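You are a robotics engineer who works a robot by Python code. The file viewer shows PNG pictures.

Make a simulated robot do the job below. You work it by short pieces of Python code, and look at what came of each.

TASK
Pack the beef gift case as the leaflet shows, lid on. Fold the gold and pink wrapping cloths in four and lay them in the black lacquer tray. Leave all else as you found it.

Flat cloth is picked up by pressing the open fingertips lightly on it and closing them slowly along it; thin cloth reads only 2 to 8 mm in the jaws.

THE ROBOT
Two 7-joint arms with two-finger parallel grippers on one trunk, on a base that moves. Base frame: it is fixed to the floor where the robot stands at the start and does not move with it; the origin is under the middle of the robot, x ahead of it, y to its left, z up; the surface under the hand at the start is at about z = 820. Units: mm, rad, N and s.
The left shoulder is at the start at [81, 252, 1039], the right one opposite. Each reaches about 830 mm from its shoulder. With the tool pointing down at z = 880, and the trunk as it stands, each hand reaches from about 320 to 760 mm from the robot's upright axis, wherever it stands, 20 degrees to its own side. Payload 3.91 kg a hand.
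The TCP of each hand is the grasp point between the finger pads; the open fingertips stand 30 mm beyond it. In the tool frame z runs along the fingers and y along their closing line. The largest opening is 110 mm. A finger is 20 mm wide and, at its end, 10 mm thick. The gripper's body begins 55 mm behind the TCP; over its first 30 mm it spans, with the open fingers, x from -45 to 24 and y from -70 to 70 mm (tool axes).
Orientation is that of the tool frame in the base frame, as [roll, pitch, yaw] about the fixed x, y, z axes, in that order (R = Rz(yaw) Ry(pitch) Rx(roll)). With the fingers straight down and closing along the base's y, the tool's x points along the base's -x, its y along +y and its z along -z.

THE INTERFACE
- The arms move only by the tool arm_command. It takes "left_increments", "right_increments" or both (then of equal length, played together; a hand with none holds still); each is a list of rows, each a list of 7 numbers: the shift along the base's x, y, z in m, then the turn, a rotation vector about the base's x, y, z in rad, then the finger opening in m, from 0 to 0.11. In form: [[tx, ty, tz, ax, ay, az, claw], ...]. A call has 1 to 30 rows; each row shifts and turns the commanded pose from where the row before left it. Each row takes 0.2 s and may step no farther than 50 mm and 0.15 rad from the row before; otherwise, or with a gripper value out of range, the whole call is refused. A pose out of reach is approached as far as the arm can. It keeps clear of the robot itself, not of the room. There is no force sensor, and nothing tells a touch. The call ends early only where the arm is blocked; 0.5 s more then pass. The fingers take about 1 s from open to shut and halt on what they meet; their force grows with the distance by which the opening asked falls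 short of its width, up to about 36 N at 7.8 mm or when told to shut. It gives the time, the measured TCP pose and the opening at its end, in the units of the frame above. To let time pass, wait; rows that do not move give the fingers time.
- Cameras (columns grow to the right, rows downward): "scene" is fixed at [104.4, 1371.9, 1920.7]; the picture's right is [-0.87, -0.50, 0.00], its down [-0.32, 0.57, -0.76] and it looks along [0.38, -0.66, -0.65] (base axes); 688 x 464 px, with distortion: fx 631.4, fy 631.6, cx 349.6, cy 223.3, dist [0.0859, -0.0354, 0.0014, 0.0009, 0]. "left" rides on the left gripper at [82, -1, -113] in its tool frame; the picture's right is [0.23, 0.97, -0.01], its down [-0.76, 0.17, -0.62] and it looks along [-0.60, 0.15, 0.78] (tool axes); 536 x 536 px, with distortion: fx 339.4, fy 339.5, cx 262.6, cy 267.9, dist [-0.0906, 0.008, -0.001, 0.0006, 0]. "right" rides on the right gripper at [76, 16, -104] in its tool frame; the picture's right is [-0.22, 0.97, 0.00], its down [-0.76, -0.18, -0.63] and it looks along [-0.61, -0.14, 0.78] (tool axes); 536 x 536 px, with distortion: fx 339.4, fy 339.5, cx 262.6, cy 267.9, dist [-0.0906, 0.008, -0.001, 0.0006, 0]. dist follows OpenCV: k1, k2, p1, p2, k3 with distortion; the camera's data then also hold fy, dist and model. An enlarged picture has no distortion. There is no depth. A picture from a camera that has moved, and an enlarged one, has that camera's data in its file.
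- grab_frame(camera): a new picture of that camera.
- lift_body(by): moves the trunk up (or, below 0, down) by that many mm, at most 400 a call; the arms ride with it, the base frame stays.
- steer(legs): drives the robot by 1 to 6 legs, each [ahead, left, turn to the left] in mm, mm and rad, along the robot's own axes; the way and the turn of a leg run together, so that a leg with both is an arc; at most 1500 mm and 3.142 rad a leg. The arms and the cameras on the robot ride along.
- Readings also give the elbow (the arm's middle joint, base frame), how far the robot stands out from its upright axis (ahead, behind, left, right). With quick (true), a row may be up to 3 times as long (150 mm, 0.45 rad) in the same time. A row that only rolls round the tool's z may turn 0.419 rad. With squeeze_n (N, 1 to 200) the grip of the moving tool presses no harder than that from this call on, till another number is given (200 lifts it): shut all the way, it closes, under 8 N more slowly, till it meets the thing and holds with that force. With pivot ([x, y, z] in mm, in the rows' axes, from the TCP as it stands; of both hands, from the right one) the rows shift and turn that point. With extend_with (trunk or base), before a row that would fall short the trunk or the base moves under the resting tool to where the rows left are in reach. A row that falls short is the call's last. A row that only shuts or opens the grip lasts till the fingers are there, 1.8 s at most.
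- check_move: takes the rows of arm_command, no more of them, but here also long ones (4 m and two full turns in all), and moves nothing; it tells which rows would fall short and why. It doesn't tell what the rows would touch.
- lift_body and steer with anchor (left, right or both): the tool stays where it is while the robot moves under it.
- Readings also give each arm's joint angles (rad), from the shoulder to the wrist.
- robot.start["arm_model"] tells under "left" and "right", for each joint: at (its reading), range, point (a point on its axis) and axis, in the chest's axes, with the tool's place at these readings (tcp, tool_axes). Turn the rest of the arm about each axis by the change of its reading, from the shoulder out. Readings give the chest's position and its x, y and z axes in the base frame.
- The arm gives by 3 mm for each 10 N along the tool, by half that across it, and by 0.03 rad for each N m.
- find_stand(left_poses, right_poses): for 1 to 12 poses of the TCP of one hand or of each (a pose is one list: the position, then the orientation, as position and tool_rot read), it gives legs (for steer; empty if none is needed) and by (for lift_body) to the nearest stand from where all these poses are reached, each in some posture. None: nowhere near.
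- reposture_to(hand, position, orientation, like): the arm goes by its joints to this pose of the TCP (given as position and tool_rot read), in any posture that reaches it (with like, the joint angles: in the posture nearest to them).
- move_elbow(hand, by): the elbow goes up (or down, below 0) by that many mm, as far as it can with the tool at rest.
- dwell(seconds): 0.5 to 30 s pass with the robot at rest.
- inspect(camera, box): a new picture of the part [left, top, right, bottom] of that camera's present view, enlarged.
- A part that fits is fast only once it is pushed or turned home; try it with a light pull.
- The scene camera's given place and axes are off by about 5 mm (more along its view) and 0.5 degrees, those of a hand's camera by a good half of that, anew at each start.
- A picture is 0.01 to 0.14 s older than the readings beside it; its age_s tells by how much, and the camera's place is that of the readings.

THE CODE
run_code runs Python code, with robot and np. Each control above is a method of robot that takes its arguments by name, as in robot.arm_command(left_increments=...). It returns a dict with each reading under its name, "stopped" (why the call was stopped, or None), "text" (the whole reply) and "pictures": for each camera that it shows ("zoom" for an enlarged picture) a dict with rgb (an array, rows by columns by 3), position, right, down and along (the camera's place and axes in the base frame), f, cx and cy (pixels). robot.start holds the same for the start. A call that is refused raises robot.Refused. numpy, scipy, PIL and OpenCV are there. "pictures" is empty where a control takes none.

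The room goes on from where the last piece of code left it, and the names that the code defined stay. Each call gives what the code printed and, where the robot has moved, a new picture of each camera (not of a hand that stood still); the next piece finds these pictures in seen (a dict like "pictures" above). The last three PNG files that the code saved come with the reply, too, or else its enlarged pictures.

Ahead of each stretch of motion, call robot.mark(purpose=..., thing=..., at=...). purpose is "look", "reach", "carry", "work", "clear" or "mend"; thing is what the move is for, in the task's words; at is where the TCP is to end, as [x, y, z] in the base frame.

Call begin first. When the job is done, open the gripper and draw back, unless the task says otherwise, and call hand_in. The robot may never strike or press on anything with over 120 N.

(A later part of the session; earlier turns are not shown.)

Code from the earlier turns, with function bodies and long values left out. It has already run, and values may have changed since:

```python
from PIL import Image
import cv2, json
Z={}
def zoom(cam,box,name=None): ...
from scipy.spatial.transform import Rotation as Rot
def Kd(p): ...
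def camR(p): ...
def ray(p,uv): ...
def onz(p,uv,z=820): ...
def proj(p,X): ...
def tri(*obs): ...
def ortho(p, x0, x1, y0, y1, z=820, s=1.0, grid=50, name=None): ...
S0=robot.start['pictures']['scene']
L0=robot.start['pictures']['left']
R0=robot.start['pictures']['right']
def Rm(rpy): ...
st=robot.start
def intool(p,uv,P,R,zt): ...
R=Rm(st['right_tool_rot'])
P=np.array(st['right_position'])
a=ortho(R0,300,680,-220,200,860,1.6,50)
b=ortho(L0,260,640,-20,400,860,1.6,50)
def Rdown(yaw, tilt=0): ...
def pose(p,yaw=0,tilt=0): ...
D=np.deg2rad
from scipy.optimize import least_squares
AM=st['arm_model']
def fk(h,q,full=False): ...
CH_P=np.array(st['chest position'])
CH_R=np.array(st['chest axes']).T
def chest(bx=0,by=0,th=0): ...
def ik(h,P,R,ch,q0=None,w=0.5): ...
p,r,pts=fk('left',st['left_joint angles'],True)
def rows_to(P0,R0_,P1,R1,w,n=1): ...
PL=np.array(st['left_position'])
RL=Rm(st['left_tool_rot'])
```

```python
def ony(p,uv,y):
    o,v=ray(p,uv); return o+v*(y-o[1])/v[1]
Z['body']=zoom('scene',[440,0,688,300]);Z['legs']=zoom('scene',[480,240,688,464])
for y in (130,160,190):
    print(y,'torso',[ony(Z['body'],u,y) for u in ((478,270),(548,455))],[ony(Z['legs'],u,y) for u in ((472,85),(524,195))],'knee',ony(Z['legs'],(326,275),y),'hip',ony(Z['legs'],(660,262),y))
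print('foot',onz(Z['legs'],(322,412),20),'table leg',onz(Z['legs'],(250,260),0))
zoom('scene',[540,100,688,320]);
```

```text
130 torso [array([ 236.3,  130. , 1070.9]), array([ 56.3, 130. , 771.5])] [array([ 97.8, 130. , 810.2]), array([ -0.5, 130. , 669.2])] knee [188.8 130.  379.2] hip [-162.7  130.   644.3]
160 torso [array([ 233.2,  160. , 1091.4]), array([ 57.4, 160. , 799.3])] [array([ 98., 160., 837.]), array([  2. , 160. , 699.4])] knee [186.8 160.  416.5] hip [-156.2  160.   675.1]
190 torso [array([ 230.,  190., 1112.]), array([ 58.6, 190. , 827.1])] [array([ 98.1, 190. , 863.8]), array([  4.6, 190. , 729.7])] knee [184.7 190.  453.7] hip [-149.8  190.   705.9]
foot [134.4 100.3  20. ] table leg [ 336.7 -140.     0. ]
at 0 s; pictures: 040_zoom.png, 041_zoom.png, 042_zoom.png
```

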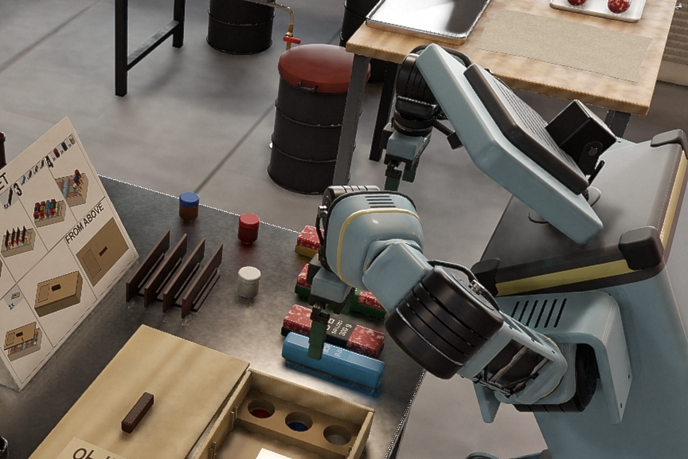

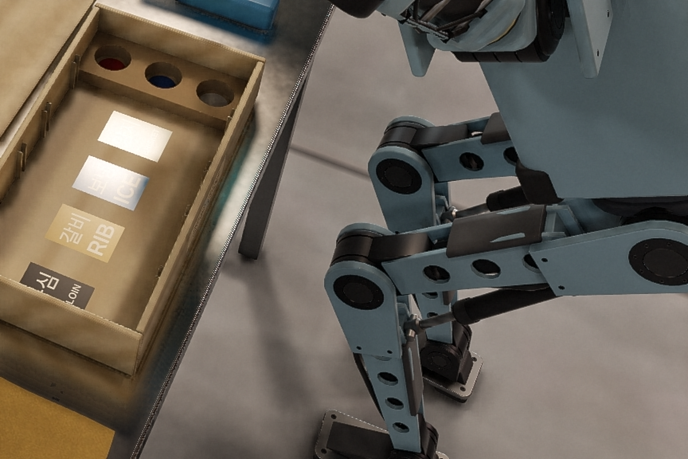

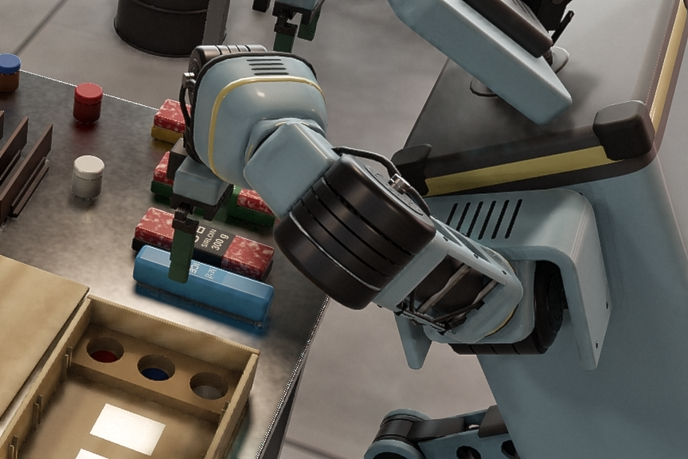

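```python
T=[([780,70,880],-86),([780,70,960],-86),([672,70,880],-86),([385,352,885],3),([385,352,960],3),([372,590,885],3),([370,640,880],3),([370,640,960],3),
([390,148,865],0),([412,86,865],0),([445,-48,865],0),([490,-160,865],0),([600,35,870],-30),([675,-125,870],-30),([810,-130,870],-30),([320,310,885],3),([450,316,885],3),([615,410,870],-90),([380,480,925],-87)]
def wrist_d(b):
    cp,cR=chest(b[0],b[1],D(b[2]));sh=cp+cR@np.array([20,252,0])
    return np.array([np.linalg.norm(np.array(p)+[0,0,190]-sh) for p,y in T]),sh
def rel(b,p,yaw,tilt=0):
    Rz=Rot.from_euler('z',-D(b[2])).as_matrix();return pose(Rz@(np.array(p,float)-[b[0],b[1],0]),D(yaw-b[2]),tilt)
for b in [(0,0,-60),(20,0,-45),(40,-20,-40),(50,-30,-30),(0,20,-50),(30,0,-55),(0,40,-60)]:
    d,sh=wrist_d(b);print(b,sh,d.astype(int))
    for sub in (T[:10],T[10:]):
        print('   ',robot.find_stand(left_poses=[rel(b,p,y) for p,y in sub])['text'].replace('\n',' '))
print('other table',onz(S0,(488,33),780),onz(S0,(660,68),780),'drum',onz(S0,(466,45),450))
```

```text
(0, 0, -60) [ 258.7   56.  1038.6] [522 533 414 323 340 547 595 604 161 157 214 316 342 454 582 263 324 502 447]
    legs: [] by: 200.0
    legs: [[75.0, 150.0, 0.0]] by: 200.0
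(20, 0, -45) [ 255.4  121.  1038.6] [528 538 420 267 287 484 532 543 138 161 254 366 355 486 609 203 277 461 387]
    legs: [] by: 200.0
    legs: [[75.0, 75.0, 0.0], [0.0, 0.0, -0.262]] by: 200.0
(40, -20, -40) [ 263.9  121.1 1038.6] [519 530 412 263 283 482 530 541 129 153 248 361 347 479 601 200 271 455 384]
    legs: [] by: 200.0
    legs: [[75.0, 75.0, 0.0], [0.0, 0.0, -0.262]] by: 200.0
(50, -30, -30) [ 246.   147.8 1038.6] [540 550 434 249 270 461 508 519 144 177 279 393 372 508 629 181 266 453 366]
    legs: [[-75.0, 0.0, 0.0], [0.0, 0.0, -0.524]] by: 200.0
    legs: [[75.0, 75.0, 0.0], [0.0, 0.0, -0.524]] by: 200.0
(0, 20, -50) [ 245.   120.  1038.6] [538 548 431 273 292 488 535 546 148 171 261 372 365 495 618 207 285 470 391]
    legs: None by: None
    legs: [[75.0, 75.0, 0.0], [0.0, 0.0, -0.262]] by: 200.0
(30, 0, -55) [ 282.8   78.3 1038.6] [498 509 390 294 312 520 569 579 128 130 206 316 320 442 567 237 292 469 420]
    legs: None by: None
    legs: [[75.0, 75.0, 0.0]] by: 200.0
(0, 40, -60) [ 258.7   96.  1038.6] [522 533 415 287 306 508 556 566 142 154 236 345 347 471 596 225 293 475 409]
    legs: [[-75.0, 0.0, 0.0], [0.0, 0.0, -0.262]] by: 200.0
    legs: [[0.0, 75.0, 0.0], [0.0, 0.0, -0.524]] by: 200.0
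other table [  861.9 -1124.8   780. ] [  191.  -1132.6   780. ] drum [ 1129.4 -1654.8   450. ]
at 0 s; pictures: scene
```

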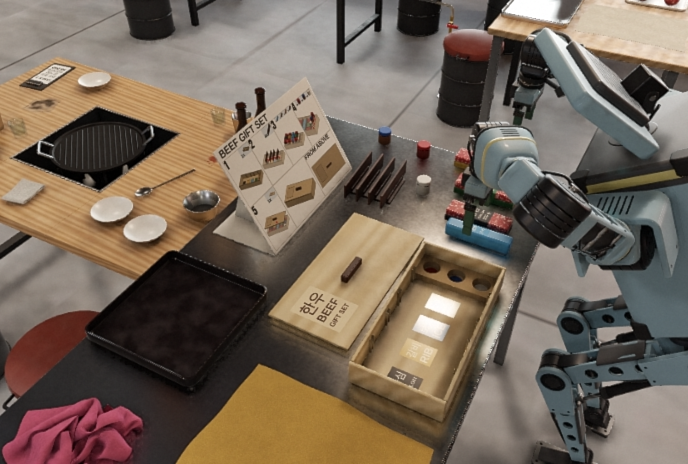

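```python
# tag pictures with camera name and tool pose
def tag(p,cam,rd=None):
    p=dict(p);p['cam']=cam
    if cam!='scene':
        p['P']=np.array(rd[cam+'_position']);p['R']=Rm(rd[cam+'_tool_rot'])
    return p
for k in list(Z):
    Z[k]=tag(Z[k],'left' if k[0]=='L' else 'right' if k[0]=='R' else 'scene',st)
S0=tag(S0,'scene');L0=tag(L0,'left',st);R0=tag(R0,'right',st)
COR={'scene':np.zeros(6),'left':np.zeros(6),'right':np.zeros(6)}   # in camera axes: shift mm, turn rad
def fix(p,cor=None):
    c=(cor or COR)[p['cam']];q=dict(p);R=camR(p)
    q['position']=np.array(p['position'])+R@c[:3];R2=R@Rot.from_rotvec(c[3:]).as_matrix()
    q['right'],q['down'],q['along']=R2.T;return q
Z['Lp']=Z['L_packs'];Z['Rp']=Z['R_packs']
OBS={} # name -> list of (pic,uv)
def ob(n,k,uv): OBS.setdefault(n,[]).append((Z[k] if isinstance(k,str) else k,uv))
for n,a,k,b in [('g ll',(283,244),'case_a',(366,429)),('g lh',(373,263),'case_b',(686,197)),('g hh',(307,382),'case_b',(511,134)),('g hl',(229,368),'case_b',(558,48)),
('b ll',(416,272),'case_b',(660,243)),('b lh',(500,290),'case_b',(615,339)),('b hh',(420,402),'case_b',(435,270)),('b hl',(346,389),'case_b',(486,178)),
('rim ll',(150,16),'case_a',(634,227)),('rim hl',(42,487),'case_a',(141,65))]:
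    ob(n,'L_case',a);ob(n,k,b)
for i,(a,b) in enumerate([((113,283),(367,26)),((157,290),(354,48)),((320,313),(296,143)),((360,320),(282,168))]): ob('rib%d'%i,'L_slotf',a);ob('rib%d'%i,'case_b',b)
ob('icel','Lp',(285,222));ob('icel','pk1',(405,288))
ob('sirb','Lp',(143,232));ob('sirb','pk1',(412,205))
ob('sirb2','Lp',(3,198));ob('sirb2','pk1',(447,146));ob('sirb2','Rp',(478,80))
a=np.hstack([Z['Rp']['rgb'],Z['Lp']['rgb']])
Z['pk2']=tag(zoom('scene',[440,140,500,200]),'scene')
Z['lf']=tag(zoom('scene',[200,70,370,260]),'scene')
for n in ('icel','sirb','sirb2'): print(n,tri(*OBS[n]))
```

```text
icel (array([386.1, 145.3, 834.3]), [11.6, 11.6])
sirb (array([405.7,  82.9, 822.8]), [10.9, 10.9])
sirb2 (array([396. ,  56.1, 845.7]), [11.4, 16.2, 6.3])
at 0 s; pictures: 058_zoom.png, 059_zoom.png
```

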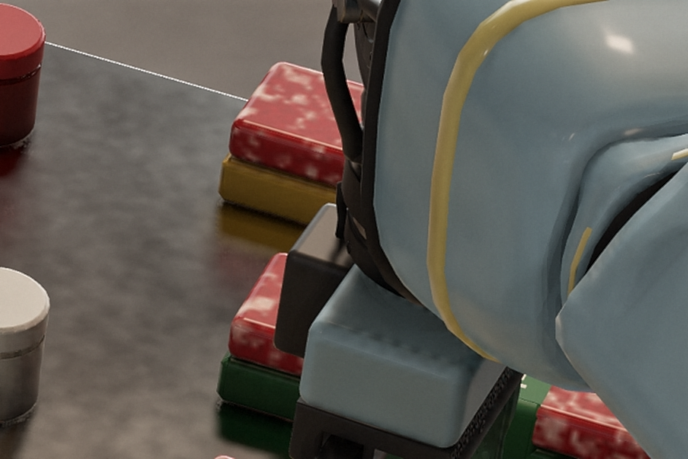

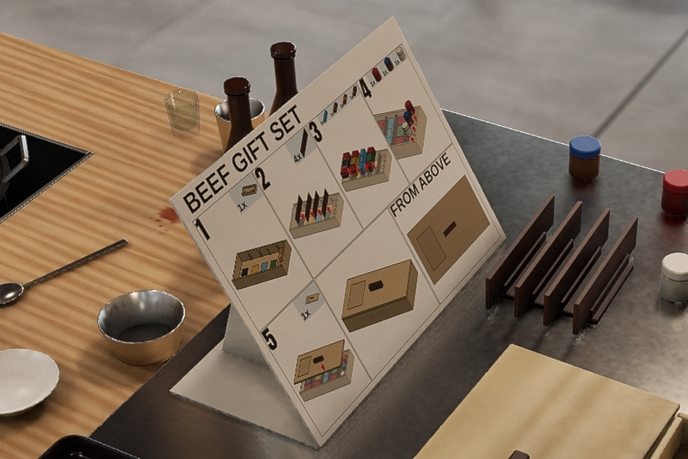

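```python
del OBS['sirb2']
ob('brb','Rp',(327,175));ob('brb','pk2',(538,411))
FING=[('Lf1',(334,171),(9.7,-1,30)),('Lf1',(347,385),(-9.7,-1,30)),('Lf2',(215,132),(9.7,1,30)),('Lf2',(128,322),(-9.7,1,30)),
('Rf1',(259,178),(9.7,-1,30)),('Rf1',(362,376),(-9.7,-1,30)),('Rf2',(196,166),(9.7,1,30)),('Rf2',(191,402),(-9.7,1,30))]
ZP={n:(826,3) for n in OBS if n[:2] in('g ','b ')}
def angres(p,uv,X):
    o,v=ray(p,uv);d=X-o;d/=np.linalg.norm(d);R=camR(p);e=np.cross(v,d)@R
    return e*(631 if p['cam']=='scene' else 339)
def BA():
    names=list(OBS);X0=np.array([tri(*[(fix(p),u) for p,u in OBS[n]])[0] for n in names])
    def f(x):
        cor={'scene':x[:6],'left':x[6:12],'right':x[12:18]};X=x[19:].reshape(-1,3);r=[]
        r+=list(x[:3]/[5,5,9])+list(x[3:6]/D(.5))+list(x[6:9]/3)+list(x[9:12]/D(.3))+list(x[12:15]/3)+list(x[15:18]/D(.3))+[(x[18]-55.5)/1]
        for n,Xi in zip(names,X):
            for p,u in OBS[n]: r+=list(angres(fix(p,cor),u,Xi)/(0.5 if p['cam']=='scene' else 2.0))
            if n in ZP: r.append((Xi[2]-ZP[n][0])/ZP[n][1])
        for k,u,q in FING:
            p=Z[k];r+=list(angres(fix(p,cor),u,p['P']+p['R']@np.array([q[0],q[1]*x[18],q[2]]))/0.5)
        r+=list(angres(fix(Z['pk1'],cor),(270,287),L0['P']+L0['R']@np.array([0,64,29]))/1.5)
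        return np.array(r)
    s=least_squares(f,np.r_[COR['scene'],COR['left'],COR['right'],55.5,X0.ravel()],x_scale='jac',loss='soft_l1')
    x=s.x;COR.update(scene=x[:6],left=x[6:12],right=x[12:18])
    for k in COR: print(k,COR[k][:3],np.round(np.rad2deg(COR[k][3:])*100))
    print(x[18],s.cost);return dict(zip(names,x[19:].reshape(-1,3)))
PT=BA()
for n in PT: print(n,PT[n],tri(*[(fix(p),u) for p,u in OBS[n]])[1])
lf=fix(Z['lf']);A_=onz(lf,(320,449),822);B_=onz(lf,(505,235),822);print(A_,B_,np.linalg.norm(A_-B_))
for z in (1050,1080,1100): print(onz(lf,(169,199),z),onz(lf,(393,15),z))
d=fix(Z['div2'])
for a,b in [((137,277),(320,39)),((219,301),(397,59)),((302,324),(476,80)),((387,348),(555,101))]:
    A1,B1=onz(d,a,868),onz(d,b,868);print(A1,B1,(A1+B1)/2,np.linalg.norm(A1-B1),np.rad2deg(np.arctan2(*(A1-B1)[[1,0]])))
```

```text
scene [ 2.9  0.4 -4.4] [ -3.  72. -74.]
left [-1.4  0.5  3.3] [-10.  -7. -24.]
right [ 0.7 -1.9  4.6] [18.  3. -3.]
55.78721004264369 5.632899474772846
g ll [350.  373.2 826.2] [0.2, 0.2]
g lh [346.9 422.7 826.7] [0.2, 0.2]
g hh [417.  426.6 825.9] [0.1, 0.1]
g hl [419.6 376.8 826.3] [0.1, 0.1]
b ll [346.5 448.  826.3] [0.3, 0.3]
b lh [343.3 497.9 826.2] [0.2, 0.2]
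b hh [413.4 501.7 825.9] [0.1, 0.1]
b hl [415.9 451.8 826.1] [0.0, 0.0]
rim ll [287.7 269.6 878.8] [0.3, 0.3]
rim hl [492.6 281.3 877.1] [0.2, 0.2]
rib0 [475.  439.6 866.2] [0.1, 0.1]
rib1 [474. 453. 867.] [0.1, 0.1]
rib2 [471.4 505.9 866.5] [0.2, 0.2]
rib3 [470.5 519.2 866.5] [0.1, 0.1]
icel [371.1 153.2 859. ] [0.1, 0.1]
sirb [386.3 103.7 859.2] [0.0, 0.0]
brb [413.1 -21.8 857.8] [0.8, 0.8]
[811.7 459.3 822. ] [833.5  31.2 822. ] 428.64114484152896
[ 998.8  428.9 1050. ] [1016.1  -10.9 1050. ]
[ 967.9  461.3 1080. ] [ 984.6   36.6 1080. ]
[ 947.3  482.9 1100. ] [ 963.6   68.3 1100. ]
[778.3 169.9 868. ] [795.  -16.8 868. ] [786.6  76.5 868. ] 187.41234278968471 95.09509632152978
[742.5 166.7 868. ] [759.6 -20.5 868. ] [751.   73.1 868. ] 187.98828002871738 95.21359137356072
[707.  162.7 868. ] [723.5 -24.  868. ] [715.3  69.4 868. ] 187.47557767276143 95.02938052705719
[671. 159. 868.] [687.8 -27.5 868. ] [679.4  65.8 868. ] 187.21270735557576 95.13503835267123
at 0 s; pictures: none, as the robot has not moved
```

```python
T=[([787,76,880],-85),([787,76,960],-85),([679,66,880],-85),([679,66,960],-85),([388,358,885],3),([388,358,960],3),([375,590,885],3),([375,590,960],3),([520,240,970],-40)]
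for b in [(0,0,-30),(0,-40,-27),(0,-50,-30),(0,-70,-30),(10,-70,-25),(0,-60,-35)]:
    d,sh=wrist_d(b);print(b,sh,d.astype(int),robot.find_stand(left_poses=[rel(b,p,y) for p,y in T])['text'].replace('\n',' '))
    ch=chest(b[0],b[1],D(b[2]));q=None
    for i in (2,0,8,4,6):
        q,e=ik('left',T[i][0],Rdown(D(T[i][1])),ch,q);print('    ',np.round(q,2).tolist(),round(e,1),ch[1]@fk('left',q,True)[2][3]+ch[0])
```

```text
(0, 0, -30) [ 196.   177.8 1038.6] [600 609 496 508 265 285 450 462 351] legs: [[0.0, 75.0, 0.0], [0.0, 0.0, -0.524]] by: 0.0
     [-0.36, 2.25, 0.73, 1.56, 1.97, -1.27, -0.52] 0.0 [ 488.2  294.4 1151.4]
     [-0.62, 2.44, 0.83, 0.92, 2.1, -1.37, -0.91] 0.0 [ 518.3  220.6 1115.8]
     [0.77, 2.55, -0.47, 2.17, 2.39, -1.0, -0.17] 0.0 [ 276.6  360.  1306.9]
     [1.52, 2.55, -1.26, 2.48, 1.85, -1.12, 0.53] 0.0 [ 126.   461.2 1201.3]
     [1.86, 2.55, -1.51, 1.78, 1.79, -1.42, -0.2] 0.0 [  87.8  484.6 1115. ]
(0, -40, -27) [ 186.4  147.8 1038.6] [605 614 500 511 293 311 482 493 366] legs: [[0.0, 75.0, 0.0], [0.0, 0.0, -0.524]] by: 0.0
     [-0.36, 2.24, 0.73, 1.55, 1.97, -1.27, -0.59] 0.0 [ 472.2  280.7 1149.7]
     [-0.64, 2.46, 0.84, 0.87, 2.11, -1.38, -0.98] 0.0 [ 508.   200.8 1112.3]
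     [0.74, 2.55, -0.5, 2.12, 2.42, -1.0, -0.28] 0.0 [ 264.4  331.  1307. ]
     [1.35, 2.55, -1.24, 2.38, 1.93, -0.99, 0.37] 0.0 [ 129.1  413.  1233.7]
     [1.57, 2.45, -1.53, 1.63, 2.02, -1.21, -0.36] 0.0 [ 118.6  447.3 1170.5]
(0, -50, -30) [ 196.   127.8 1038.6] [594 603 487 499 301 319 496 507 363] legs: [[75.0, 75.0, 0.0]] by: -100.0
     [-0.28, 2.13, 0.66, 1.61, 1.93, -1.29, -0.58] 0.0 [ 472.4  282.4 1145.3]
     [-0.57, 2.34, 0.78, 0.97, 2.09, -1.36, -0.96] 0.0 [ 511.   204.9 1119.2]
     [0.84, 2.55, -0.63, 2.13, 2.38, -1.02, -0.31] 0.0 [ 259.1  323.9 1301.7]
     [1.78, 2.55, -1.37, 2.35, 1.78, -1.34, 0.39] 0.0 [  94.9  430.  1139.2]
     [1.88, 2.48, -1.53, 1.56, 1.79, -1.45, -0.35] 0.0 [ 106.   442.3 1106.8]
(0, -70, -30) [ 196.   107.8 1038.6] [592 602 485 497 317 334 515 526 370] legs: [[75.0, 75.0, 0.0]] by: -100.0
     [-0.24, 2.09, 0.63, 1.62, 1.91, -1.3, -0.61] 0.0 [ 465.3  276.7 1141.6]
     [-0.55, 2.3, 0.76, 0.98, 2.08, -1.36, -0.99] 0.0 [ 507.6  197.2 1119.7]
     [0.87, 2.55, -0.69, 2.1, 2.38, -1.03, -0.37] 0.0 [ 253.4  308.5 1299.6]
     [1.88, 2.55, -1.4, 2.3, 1.75, -1.43, 0.33] 0.0 [  87.2  414.6 1114.1]
     [1.94, 2.45, -1.52, 1.47, 1.74, -1.5, -0.41] 0.0 [ 113.2  427.4 1090.2]
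(10, -70, -25) [ 189.8  124.2 1038.6] [599 609 493 505 308 326 502 513 370] legs: [[75.0, 75.0, 0.0]] by: -100.0
     [-0.34, 2.22, 0.72, 1.58, 1.95, -1.27, -0.61] 0.0 [ 466.5  275.1 1149.6]
     [-0.62, 2.43, 0.83, 0.92, 2.1, -1.37, -0.99] 0.0 [ 506.7  196.5 1115.9]
     [0.75, 2.55, -0.53, 2.1, 2.42, -1.0, -0.36] 0.0 [ 258.1  312.4 1306.2]
     [1.32, 2.55, -1.26, 2.33, 1.96, -0.98, 0.26] 0.0 [ 126.6  385.8 1236.8]
     [1.55, 2.39, -1.53, 1.53, 2.05, -1.22, -0.45] 0.0 [ 130.2  426.6 1167.8]
(0, -60, -35) [ 210.8  100.  1038.6] [577 587 470 482 315 332 518 528 360] legs: [[0.0, 75.0, 0.0], [0.0, 0.0, -0.262]] by: 0.0
     [-0.1, 1.95, 0.54, 1.69, 1.84, -1.36, -0.57] 0.0 [ 472.5  288.  1127. ]
     [-0.44, 2.17, 0.68, 1.1, 2.04, -1.35, -0.94] 0.0 [ 514.5  210.1 1124.2]
     [1.03, 2.55, -0.82, 2.14, 2.3, -1.09, -0.32] 0.0 [ 250.1  322.6 1284.8]
     [2.45, 2.55, -1.45, 2.27, 1.57, -1.99, 0.38] 16.4 [128.1 416.  968.1]
     [2.31, 2.53, -1.4, 1.46, 1.42, -1.81, -0.44] 0.0 [ 125.8  421.6 1006. ]
at 0 s; pictures: scene
```

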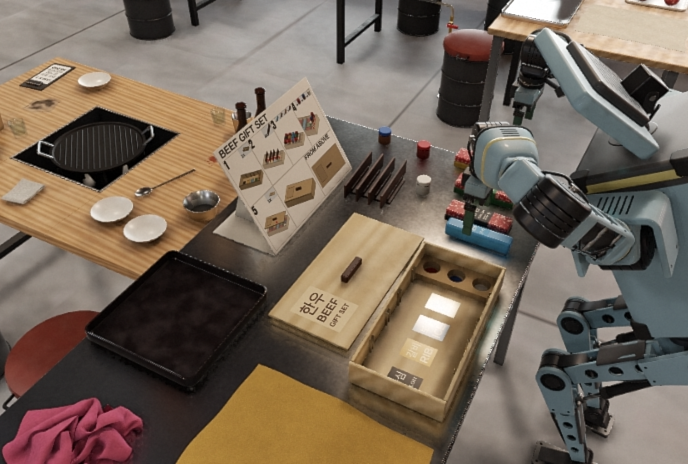

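```python
def reach(h,b,p,yaw,tilt=0):
    t=robot.find_stand(**{h+'_poses':[rel(b,p,yaw,tilt)]})
    return 'ok' if (t['legs']==[] and t['by']==0) else ('by%d'%t['by'] if t['legs']==[] else 'NO')
for b in [(0,-40,-27),(0,-60,-35),(0,0,-45),(0,0,-60),(60,-30,-30)]:
    print(b,[reach('left',b,p,y) for p,y in T])
print([ (x,reach('left',(0,0,0),[x,252,880],0),reach('left',(0,0,0),[x,252,880],-60),reach('left',(0,0,0),[x,252,880],60)) for x in (300,350,400,600,650,680,700,720)])
```

```text
(0, -40, -27) ['NO', 'NO', 'ok', 'ok', 'ok', 'ok', 'ok', 'ok', 'ok']
(0, -60, -35) ['NO', 'NO', 'ok', 'ok', 'ok', 'ok', 'ok', 'by100', 'ok']
(0, 0, -45) ['NO', 'NO', 'ok', 'ok', 'ok', 'ok', 'ok', 'ok', 'ok']
(0, 0, -60) ['NO', 'NO', 'ok', 'ok', 'ok', 'ok', 'NO', 'NO', 'ok']
(60, -30, -30) ['NO', 'NO', 'ok', 'ok', 'by-100', 'ok', 'ok', 'ok', 'ok']
[(300, 'NO', 'NO', 'NO'), (350, 'ok', 'ok', 'ok'), (400, 'ok', 'ok', 'ok'), (600, 'ok', 'ok', 'ok'), (650, 'NO', 'NO', 'NO'), (680, 'NO', 'NO', 'NO'), (700, 'NO', 'NO', 'NO'), (720, 'NO', 'NO', 'NO')]
at 0 s; pictures: scene
```

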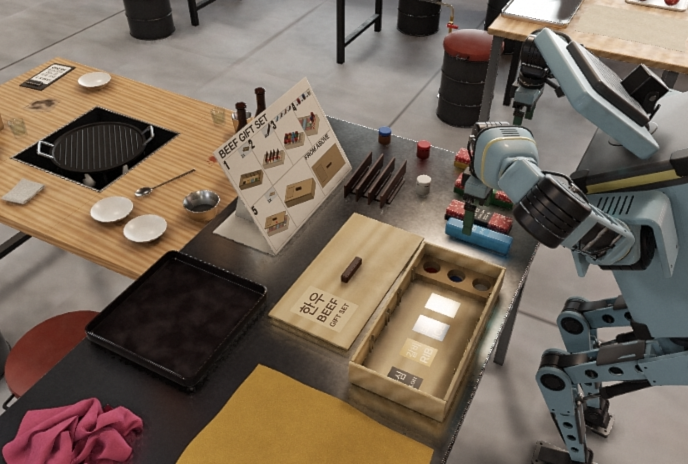

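```python
def chk(h,P0,R0_,wps,b=(0,0,0),n=1):
    rows=[]
    for w in wps:
        q=rel(b,*w);P1=np.array(q[:3]);R1=Rm(q[3:]);rows+=rows_to(P0,R0_,P1,R1,50,n);P0,R0_=P1,R1
    return robot.check_move(**{h+'_increments':rows})['text']
for x in (650,680,700,715,730,760): print(x,chk('left',PL,RL,[([x,252,880],0)],n=4))
path=[([679,66,960],-85),([679,66,880],-85),([679,66,960],-85),([388,358,960],3),([388,358,885],3),([388,358,960],3),([787,76,950],-85),([787,76,880],-85),([787,76,950],-85),([375,590,960],3),([375,590,885],3)]
for b in [(0,-40,-27),(0,-60,-35),(0,0,-45),(0,0,-35),(0,-30,-35),(30,-30,-30)]:
    print(b,chk('left',PL,RL,path,b,2))
```

```text
650 left hand would fall short: row 4 (row 4: joint 2 at its end (1 is at the shoulder); short by 12.0 mm and 0.0 rad; another posture of the arm reaches the last pose; with extend_with the robot looks for a place from which the rows are in reach)
680 left hand would fall short: row 4 (row 4: joint 2 at its end (1 is at the shoulder); short by 46.0 mm and 0.0 rad; another posture of the arm reaches the last pose; with extend_with the robot looks for a place from which the rows are in reach)
700 left hand would fall short: row 4 (row 4: joint 2 at its end (1 is at the shoulder); short by 69.0 mm and 0.0 rad; another posture of the arm reaches the last pose; with extend_with the robot looks for a place from which the rows are in reach)
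715 left hand would fall short: row 4 (row 4: joint 2 at its end (1 is at the shoulder); short by 84.0 mm and 0.0 rad; another posture of the arm reaches the last pose; with extend_with the robot looks for a place from which the rows are in reach)
730 left hand would fall short: row 3, 4 (row 3: joint 2 at its end (1 is at the shoulder); short by 10.0 mm and 0.0 rad; the last pose is in reach with the trunk moved by -100.0 mm; with extend_with the robot looks for a place from which the rows are in reach)
760 left hand would fall short: row 3, 4 (row 3: joint 2 at its end (1 is at the shoulder); short by 35.0 mm and 0.0 rad; no clear posture reaches the last pose from here; it does with the base 100.0 mm ahead and 0.0 to the left; it does with the tool turned by [0.0, -0.524, 0.0] rad about the base axes; with extend_with the robot looks for a place from which the rows are in reach)
(0, -40, -27) every row is in reach
(0, -60, -35) every row is in reach
(0, 0, -45) every row is in reach
(0, 0, -35) every row is in reach
(0, -30, -35) every row is in reach
(30, -30, -30) every row is in reach
at 0 s; pictures: scene
```

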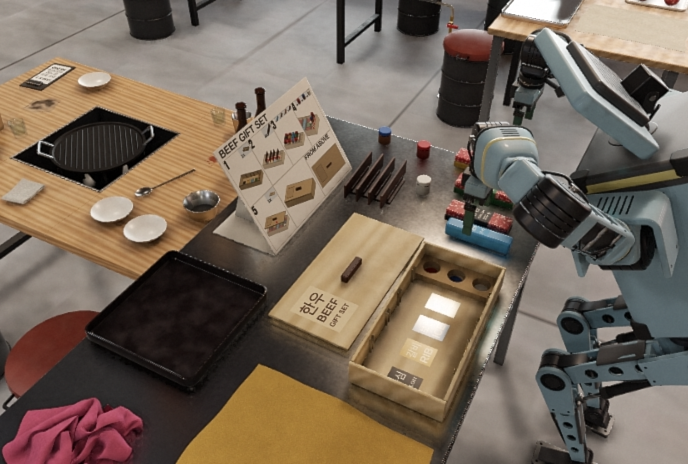

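```python
from scipy.spatial.transform import Slerp
RD=dict(st); LOG=[]; WID={'left':110.,'right':110.}; PIC={}
def upd(r):
    global RD
    RD={**RD,**{k:v for k,v in r.items() if k!='pictures'}};LOG.append(RD)
    for c,p in (r.get('pictures') or {}).items():
        if c in COR: PIC[c]=tag(p,c,RD)
    if r.get('stopped'): print('STOPPED',r['stopped'])
    return r
def cur(h): return np.array(RD[h+'_position'],float),Rm(RD[h+'_tool_rot'])
def yt(R):
    e=Rot.from_matrix(R@np.diag([-1.,1,-1])).as_euler('ZYX');return np.rad2deg([e[0],-e[1],e[2]])
def show(h):
    P,R=cur(h);print(h,P,'yaw/tilt/roll',yt(R),'w',RD[h+'_width'],'q',np.round(RD[h+'_joint angles'],2).tolist(),'t',RD['t'])
def RY(yaw,tilt=0,roll=0): return Rot.from_euler('ZYX',D([yaw,-tilt,roll])).as_matrix()@np.diag([-1.,1,-1])
def dense(P0,R0_,w0,wps,blend):
    Ps=[np.array(P0,float)]+[np.array(w[0],float) for w in wps];Rs=[R0_]
    Ws=[w0]
    for w in wps:
        Rs.append(Rs[-1] if len(w)<2 or w[1] is None else w[1]);Ws.append(Ws[-1] if len(w)<3 or w[2] is None else w[2])
    L=[max(np.linalg.norm(Ps[i+1]-Ps[i]),330*np.linalg.norm(Rot.from_matrix(Rs[i+1]@Rs[i].T).as_rotvec()),1e-3) for i in range(len(wps))]
    S=np.r_[0,np.cumsum(L)];sl=Slerp(S,Rot.from_matrix(np.array(Rs)));Ps=np.array(Ps)
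    def lin(s): s=min(max(s,0),S[-1]);return np.array([np.interp(s,S,Ps[:,k]) for k in range(3)]),sl(s),np.interp(s,S,Ws)
    def at(s):
        for i in range(1,len(S)-1):
            b=min(blend,L[i-1]/2,L[i]/2)
            if b>0 and abs(s-S[i])<b:
                t=(s-S[i]+b)/(2*b);A,B=lin(S[i]-b+t*b),lin(S[i]+t*b)
                return A[0]*(1-t)+B[0]*t,(Rot.from_rotvec(t*(B[1]*A[1].inv()).as_rotvec())*A[1]).as_matrix(),A[2]*(1-t)+B[2]*t
        a=lin(s);return a[0],a[1].as_matrix(),a[2]
    return S[-1],at
def prof(n):
    v=np.ones(n)
    if n>=3: v[0]=.55;v[-1]=.4
    if n>=6: v[0]=.4;v[1]=.8;v[-1]=.3;v[-2]=.7
    return np.cumsum(v)/v.sum()
def nrows(L,v):
    n=1
    while L*np.max(np.diff(np.r_[0,prof(n)]))>v: n+=1
    return n
def mkrows(h,wps,v=45,blend=35,n=None,start=None):
    P0,R0_=start or cur(h);L,at=dense(P0,R0_,WID[h],wps,blend)
    n=n or nrows(L,v);rows=[]
    for u in prof(n):
        P,R,w=at(u*L);rows.append([*map(float,(P-P0)/1000),*map(float,Rot.from_matrix(R@R0_.T).as_rotvec()),float(np.clip(w/1000,0,.11))]);P0,R0_=P,R
    return rows
def send(L=None,R=None,**kw):
    n=len(L or R);r=None
    for i in range(0,n,30):
        a={}
        if L: a['left_increments']=L[i:i+30]
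        if R: a['right_increments']=R[i:i+30]
        r=upd(robot.arm_command(**a,**kw))
        if L: WID['left']=L[i:i+30][-1][6]*1000
        if R: WID['right']=R[i:i+30][-1][6]*1000
        if r['stopped'] or 'short' in r['text']: print(r['text']);break
    return r
def go(h,wps,v=45,blend=35,check=True,**kw):
    rows=mkrows(h,wps,v,blend)
    if check and len(rows)<=30 and 'extend_with' not in kw:
        t=robot.check_move(**{h+'_increments':rows})['text']
        if 'every row' not in t: raise RuntimeError(t)
    r=send(**{h[0].upper():rows},**kw);show(h);return r
def grip(h,w,n=1,**kw):
    r=send(**{h[0].upper():[[0,0,0,0,0,0,w/1000]]*n},**kw);show(h);return r
def snap(cam):
    r=robot.grab_frame(camera=cam);upd({k:v for k,v in r.items() if k!='stopped'});return PIC[cam]
def zm(cam,box,name=None):
    z=tag(zoom(cam,box),cam,RD)
    if name: Z[name]=z
    return z
def drive(x,y,th,**kw):
    bx,by,bt=RD['robot x, y, heading'];t=D(th)-bt;d=Rot.from_euler('z',-bt).as_matrix()[:2,:2]@np.array([x-bx,y-by])
    s,c=(np.sin(t)/t,(1-np.cos(t))/t) if abs(t)>1e-4 else (1,0)
    a=np.linalg.solve([[s,-c],[c,s]],d);r=upd(robot.steer(legs=[[float(a[0]),float(a[1]),float(t)]],**kw));print(r['text']);return r
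robot.mark(purpose='reach',thing='first divider',at=[679,66,868])
drive(0,-30,-33)
go('left',[([679,66,945],RY(-85),34)])
```

```text
t: 2.3
left_position: [454.4, -36.9, 1002.1]
left_tool_rot: [-3.14, -0.005, 2.578]
left_width: 110.0
left_joint angles: [0.134, 2.311, 0.787, 2.208, 2.22, -1.34, 1.011]
left_elbow: [433.1, 265.9, 1245.0]
right_position: [272.9, -368.2, 1028.6]
right_tool_rot: [3.136, -0.005, 2.573]
right_width: 110.0
right_joint angles: [2.253, 0.578, -1.093, 2.016, -1.239, 2.0, -1.606]
right_elbow: [93.0, -579.1, 1081.0]
trunk travel left (down, up): [-300.0, 214.0]
robot x, y, heading: [1.8, -29.7, -0.568]
stands out: [460.0, 320.0, 560.0, 480.0]
chest position: [54.8, -66.9, 1049.7]
chest axes: [[0.7028, -0.4466, -0.5537], [0.5363, 0.844, 0.0001], [0.4673, -0.297, 0.8327]]
left [679.4  66.2 944.9] yaw/tilt/roll [-85.   -0.   -0.1] w 33.6 q [-0.16, 2.1, 0.71, 1.59, 1.95, -1.46, -0.56] t 4.4
at 4 s; pictures: scene, right, left
```

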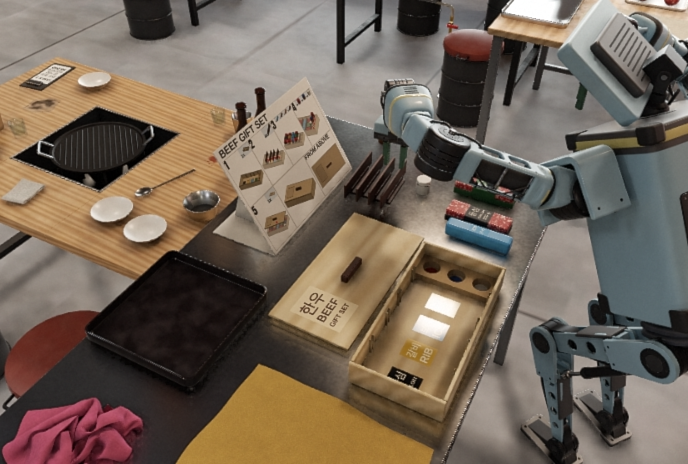

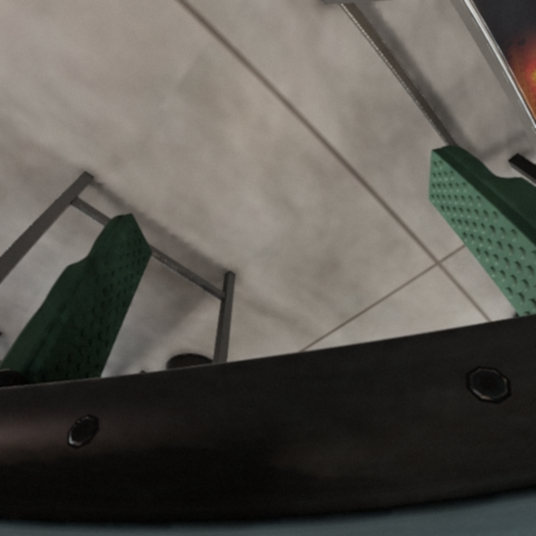

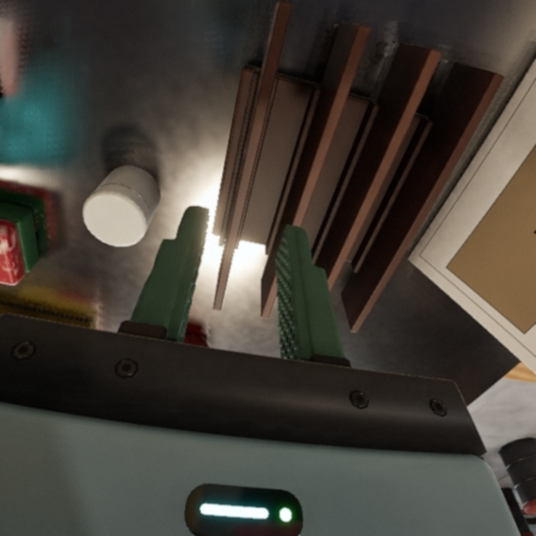

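```python
for c in seen: print(c,{k:v for k,v in seen[c].items() if k!='rgb'},seen[c]['rgb'].shape)
pl=snap('left');pr=snap('right')
print({k:v for k,v in pr.items() if k!='rgb'})
zm('left',[255,0,405,150],'D1a');zm('left',[180,195,380,345],'D1b')
Image.fromarray(np.hstack([R0['rgb'],pr['rgb']])).save('o.png')
Image.fromarray(Z['D1a']['rgb']).save('o2.png');Image.fromarray(Z['D1b']['rgb']).save('o3.png')
```

```text
scene {'position': array([ 104.4, 1371.9, 1920.7]), 'right': array([-0.9, -0.5,  0. ]), 'down': array([-0.3,  0.6, -0.8]), 'along': array([ 0.4, -0.7, -0.7]), 'f': 631.4, 'cx': 349.6, 'cy': 223.3, 'fy': 631.6, 'dist': array([ 0.1, -0. ,  0. ,  0. ,  0. ]), 'model': 'radial', 'age_s': 0.038} (464, 688, 3)
right {'position': array([ 224. , -328.6, 1117.7]), 'right': array([0.7, 0.7, 0. ]), 'down': array([ 0.5, -0.6,  0.6]), 'along': array([ 0.4, -0.4, -0.8]), 'f': 339.4, 'cx': 262.6, 'cy': 267.9, 'fy': 339.5, 'dist': array([-0.1,  0. , -0. ,  0. ,  0. ]), 'model': 'radial', 'age_s': 0.035} (536, 536, 3)
left {'position': array([ 661.2,  152.7, 1051.1]), 'right': array([0.9, 0.3, 0. ]), 'down': array([ 0.2, -0.7,  0.6]), 'along': array([ 0.2, -0.6, -0.8]), 'f': 339.4, 'cx': 262.6, 'cy': 267.9, 'fy': 339.5, 'dist': array([-0.1,  0. , -0. ,  0. ,  0. ]), 'model': 'radial', 'age_s': 0.033} (536, 536, 3)
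{'position': array([ 224. , -328.6, 1117.7]), 'right': array([0.7, 0.7, 0. ]), 'down': array([ 0.5, -0.6,  0.6]), 'along': array([ 0.4, -0.4, -0.8]), 'f': 339.4, 'cx': 262.6, 'cy': 267.9, 'fy': 339.5, 'dist': array([-0.1,  0. , -0. ,  0. ,  0. ]), 'model': 'radial', 'age_s': 0.035, 'cam': 'right', 'P': array([ 272.6, -368.2, 1028.8]), 'R': array([[-0.8,  0.5, -0. ],
       [ 0.5,  0.8,  0. ],
       [ 0. ,  0. , -1. ]])}
at 4 s; pictures: o.png, o2.png, o3.png
```

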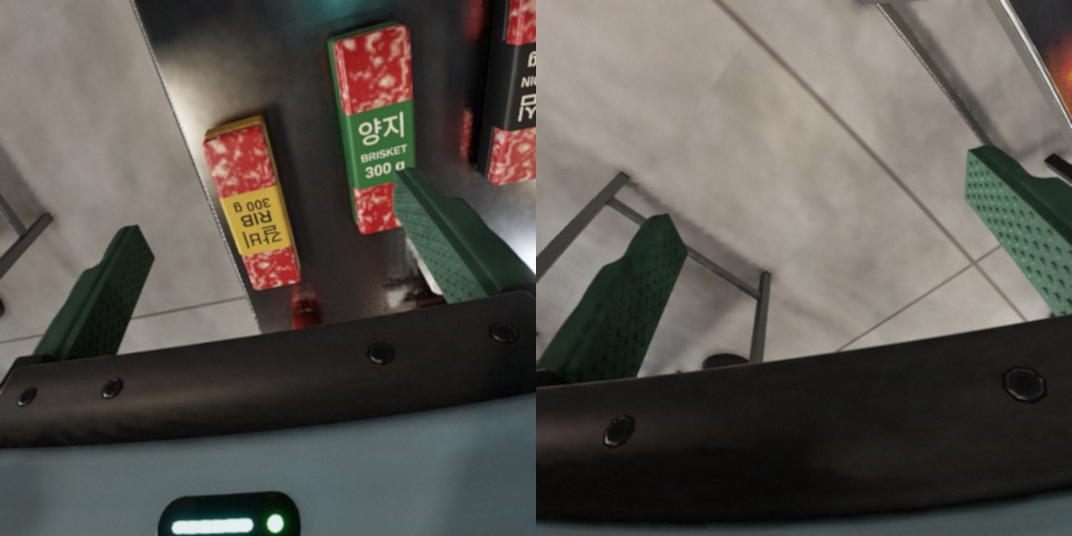

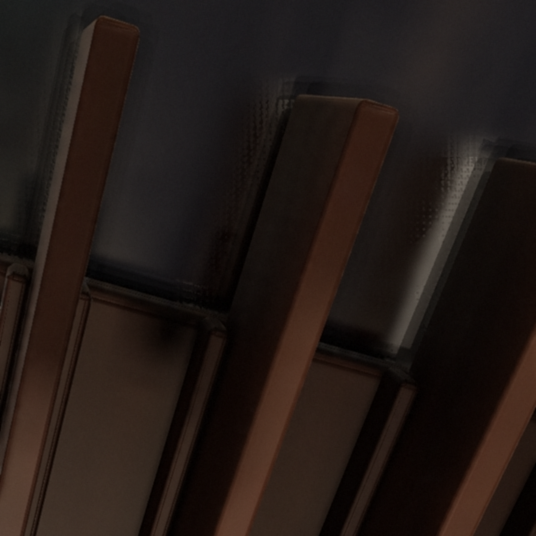

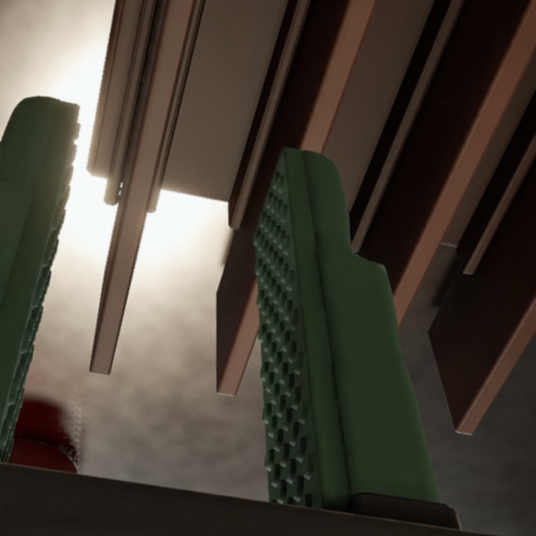

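```python
def camintool(p): return (np.array(p['position'])-p['P'])@p['R'], np.rad2deg(Rot.from_matrix(p['R'].T@camR(p)).as_euler('xyz'))
for p in (L0,pl,Z['D1a'],R0,pr): print(p['cam'],*camintool(p))
def mark_tips(p,w,name=None,half=None):
    im=p['rgb'].copy();f=fix(p);hw=half or w/2+0.8
    for y in (-hw,hw):
        uv=proj(f,[p['P']+p['R']@np.array(q) for q in ([10,y,-20],[10,y,30],[-10,y,30],[-10,y,-20])])
        cv2.polylines(im,[np.round(uv*16).astype(np.int32)],False,(255,255,0),1,cv2.LINE_AA,4)
    if name: Image.fromarray(im).save(name)
    return im
zr=zm('right',[90,110,480,300])
Image.fromarray(np.hstack([mark_tips(Z['D1b'],33.6),mark_tips(zr,110)])).save('o.png')
a,b=fix(Z['D1a']),fix(Z['D1b'])
for p,uvs in ((a,[(99,16),(140,28),(361,99),(398,111)]),(b,[(90,372),(110,375),(216,393),(234,395),(455,432),(472,435)])):
    for uv in uvs: print(uv,onz(p,uv,868))
d=fix(Z['div2'])
print(tri((a,(120,22)),(d,(387,348))),tri((a,(380,105)),(d,(302,324))),tri((b,(100,374)),(d,(555,101))),tri((b,(225,394)),(d,(476,80))),tri((b,(463,434)),(d,(320,39))))
```

```text
left [  81.8   -1.4 -112.8] [-38.5   0.4  76.8]
left [  87.8  -10.8 -106.2] [-38.1   0.3  76.7]
left [  87.8  -10.8 -106.2] [-38.1   0.3  76.7]
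right [  75.4   15.  -104. ] [-38.9   0.3 102.8]
right [ 62.7   7.7 -88.5] [-39.    0.1 103. ]
(99, 16) [666.4 157.6 868. ]
(140, 28) [671.9 158.1 868. ]
(361, 99) [702.9 160.7 868. ]
(398, 111) [708.3 161.1 868. ]
(90, 372) [683.  -34.5 868. ]
(110, 375) [688.6 -33.9 868. ]
(216, 393) [719.6 -31.3 868. ]
(234, 395) [724.8 -30.5 868. ]
(455, 432) [793.2 -24.7 868. ]
(472, 435) [798.7 -24.3 868. ]
(array([670.2, 158.3, 867.7]), [1.1, 1.1]) (array([706.9, 161.2, 866.7]), [0.9, 0.9]) (array([686.7, -29.8, 869.2]), [2.7, 2.7]) (array([726. , -35.3, 861.3]), [2.5, 2.5]) (array([807.3, -40.1, 851.1]), [1.0, 1.0])
at 4 s; pictures: o.png
```

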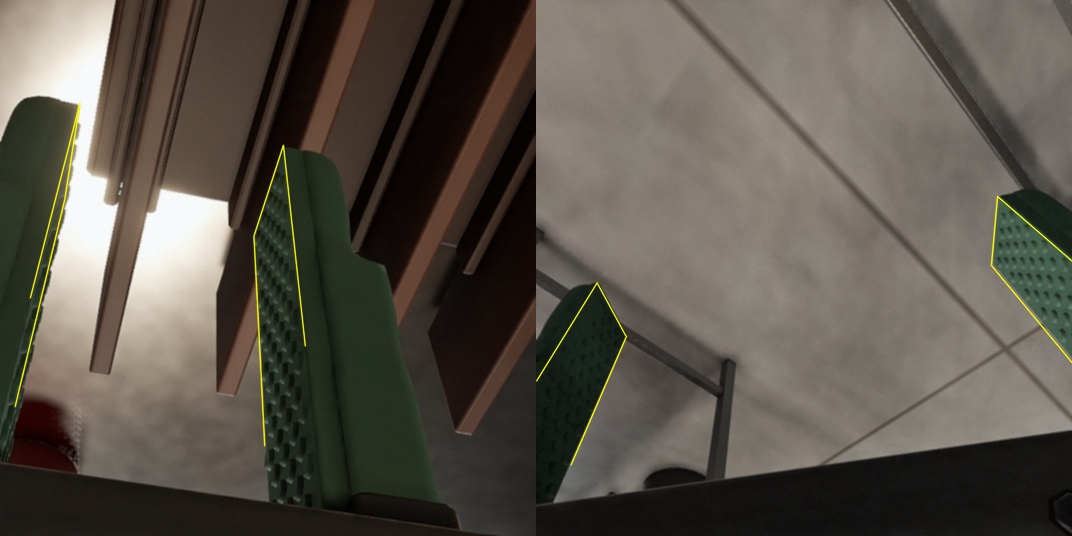

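```python
go('left',[([677.2,64,905],RY(-85.1),24),([677.2,64,877],None,24)],v=25)
grip('left',0)
g1=snap('left');print(camintool(g1))
```

```text
left [676.5  63.7 877.1] yaw/tilt/roll [-84.9  -0.1  -0.1] w 23.8 q [-0.28, 2.08, 0.69, 1.65, 1.88, -1.32, -0.52] t 5.8
left [676.5  63.8 877.1] yaw/tilt/roll [-84.9  -0.1  -0.1] w 5.0 q [-0.28, 2.08, 0.69, 1.65, 1.88, -1.32, -0.52] t 6.4
(array([  85.9,   -5.8, -108.7]), array([-38.1,   0.4,  76.7]))
at 6 s; pictures: scene, left
```

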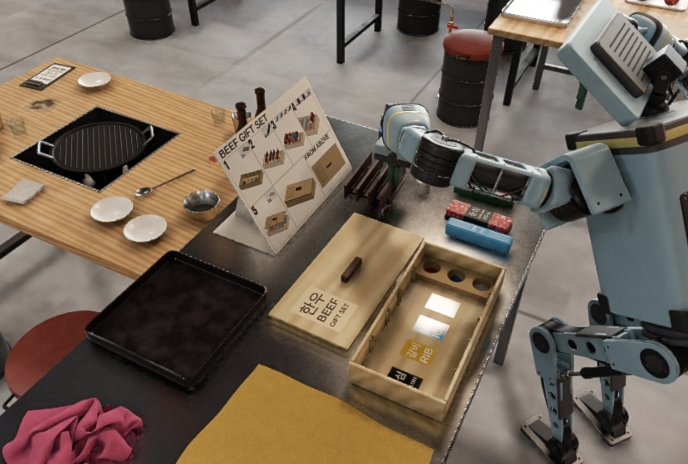

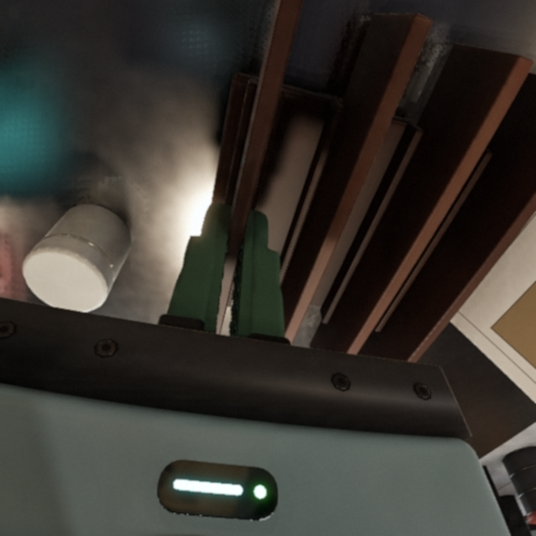

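```python
zm('left',[356,0,536,180],'D2a');
Z['sc1']=zm('scene',[338,140,422,215])
```

```text
at 6 s; pictures: 164_zoom.png, 165_zoom.png
```

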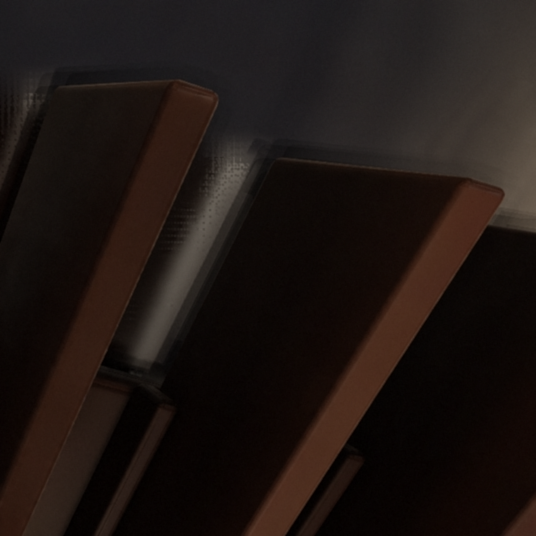

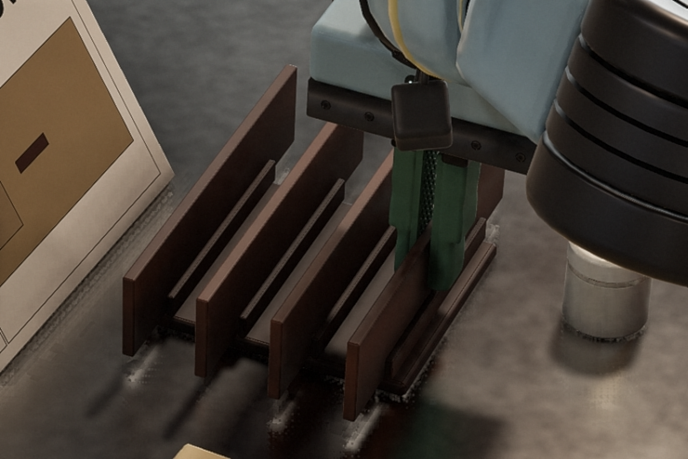

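```python
a,b=fix(Z['D1a']),fix(Z['D2a'])
for u,v in [((361,99),(176,81)),((398,111),(218,94)),((298,95),(57,86)),((497,158),(276,158))]: print(tri((a,u),(b,v)))
for z in (870,872,874): print(z,onz(b,(197,87),z),onz(b,(488,184),z))
ortho(fix(S0),260,520,250,700,880,3,50,'o.png');
ortho(fix(Z['case']),260,520,250,700,880,3,50,'o.png');
ortho(fix(Z['L_case']),260,520,250,560,880,3,50,'o2.png');
```

```text
(array([700.6, 160. , 878.3]), [0.1, 0.1])
(array([706.3, 160.7, 875.6]), [0.1, 0.1])
(array([701. , 160. , 834.4]), [0.0, 0.0])
(array([736.3, 163. , 832.7]), [0.1, 0.1])
870 [706.  161.3 870. ] [742.4 164.5 870. ]
872 [705.2 161.  872. ] [741.  164.1 872. ]
874 [704.5 160.8 874. ] [739.6 163.8 874. ]
at 6 s; pictures: o.png, o2.png
```

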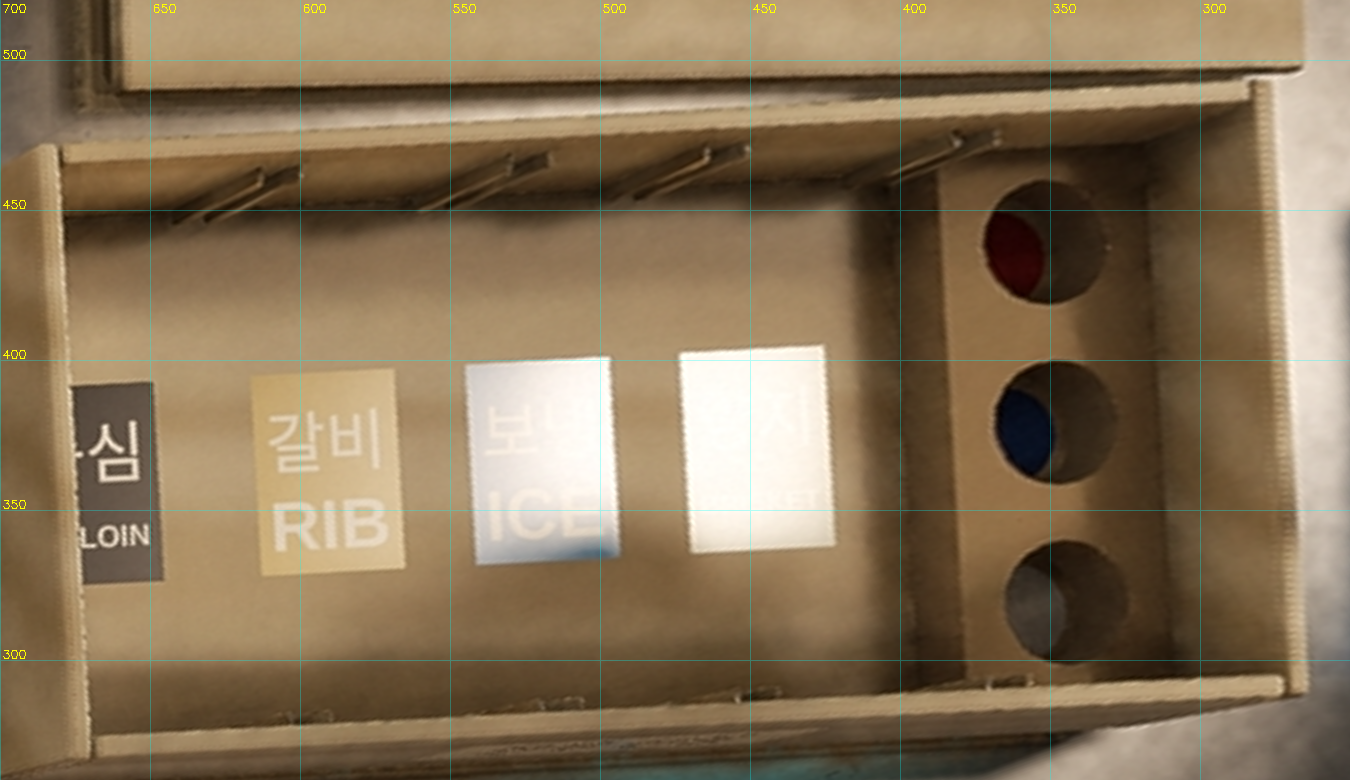

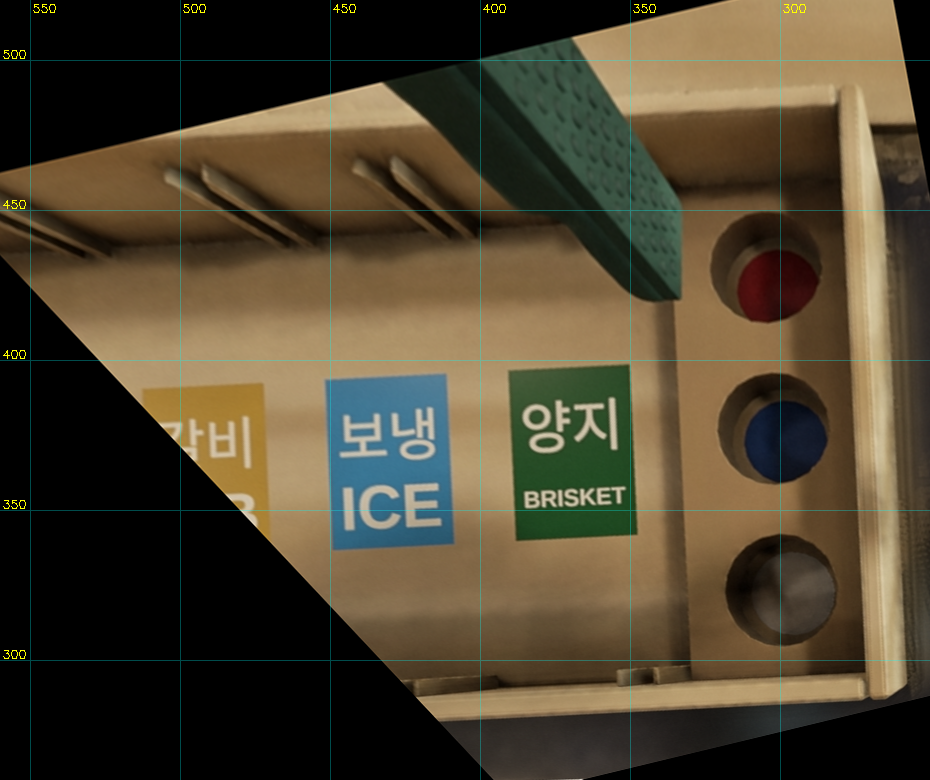

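```python
SL=np.array([(385.8,355.9),(381.2,440.6),(377.6,507),(373,591.5)]);CY=3.2
robot.mark(purpose='carry',thing='first divider',at=[386,356,877])
go('left',[([676.5,63.8,965],None,0),([*SL[0],965],RY(CY)),([*SL[0],943],None)],blend=30)
p=snap('left');print(camintool(p));zm('scene',[400,240,514,316],'h1s');
```

```text
left [386.3 355.7 942.6] yaw/tilt/roll [ 3.  -0.   0.1] w 5.0 q [-0.92, 0.64, 1.92, 2.36, 1.82, -1.88, 0.51] t 10.7
(array([ 96.7, -33. , -95.9]), array([-38.2,  -0.1,  76.7]))
at 11 s; pictures: scene, left, 169_zoom.png
```

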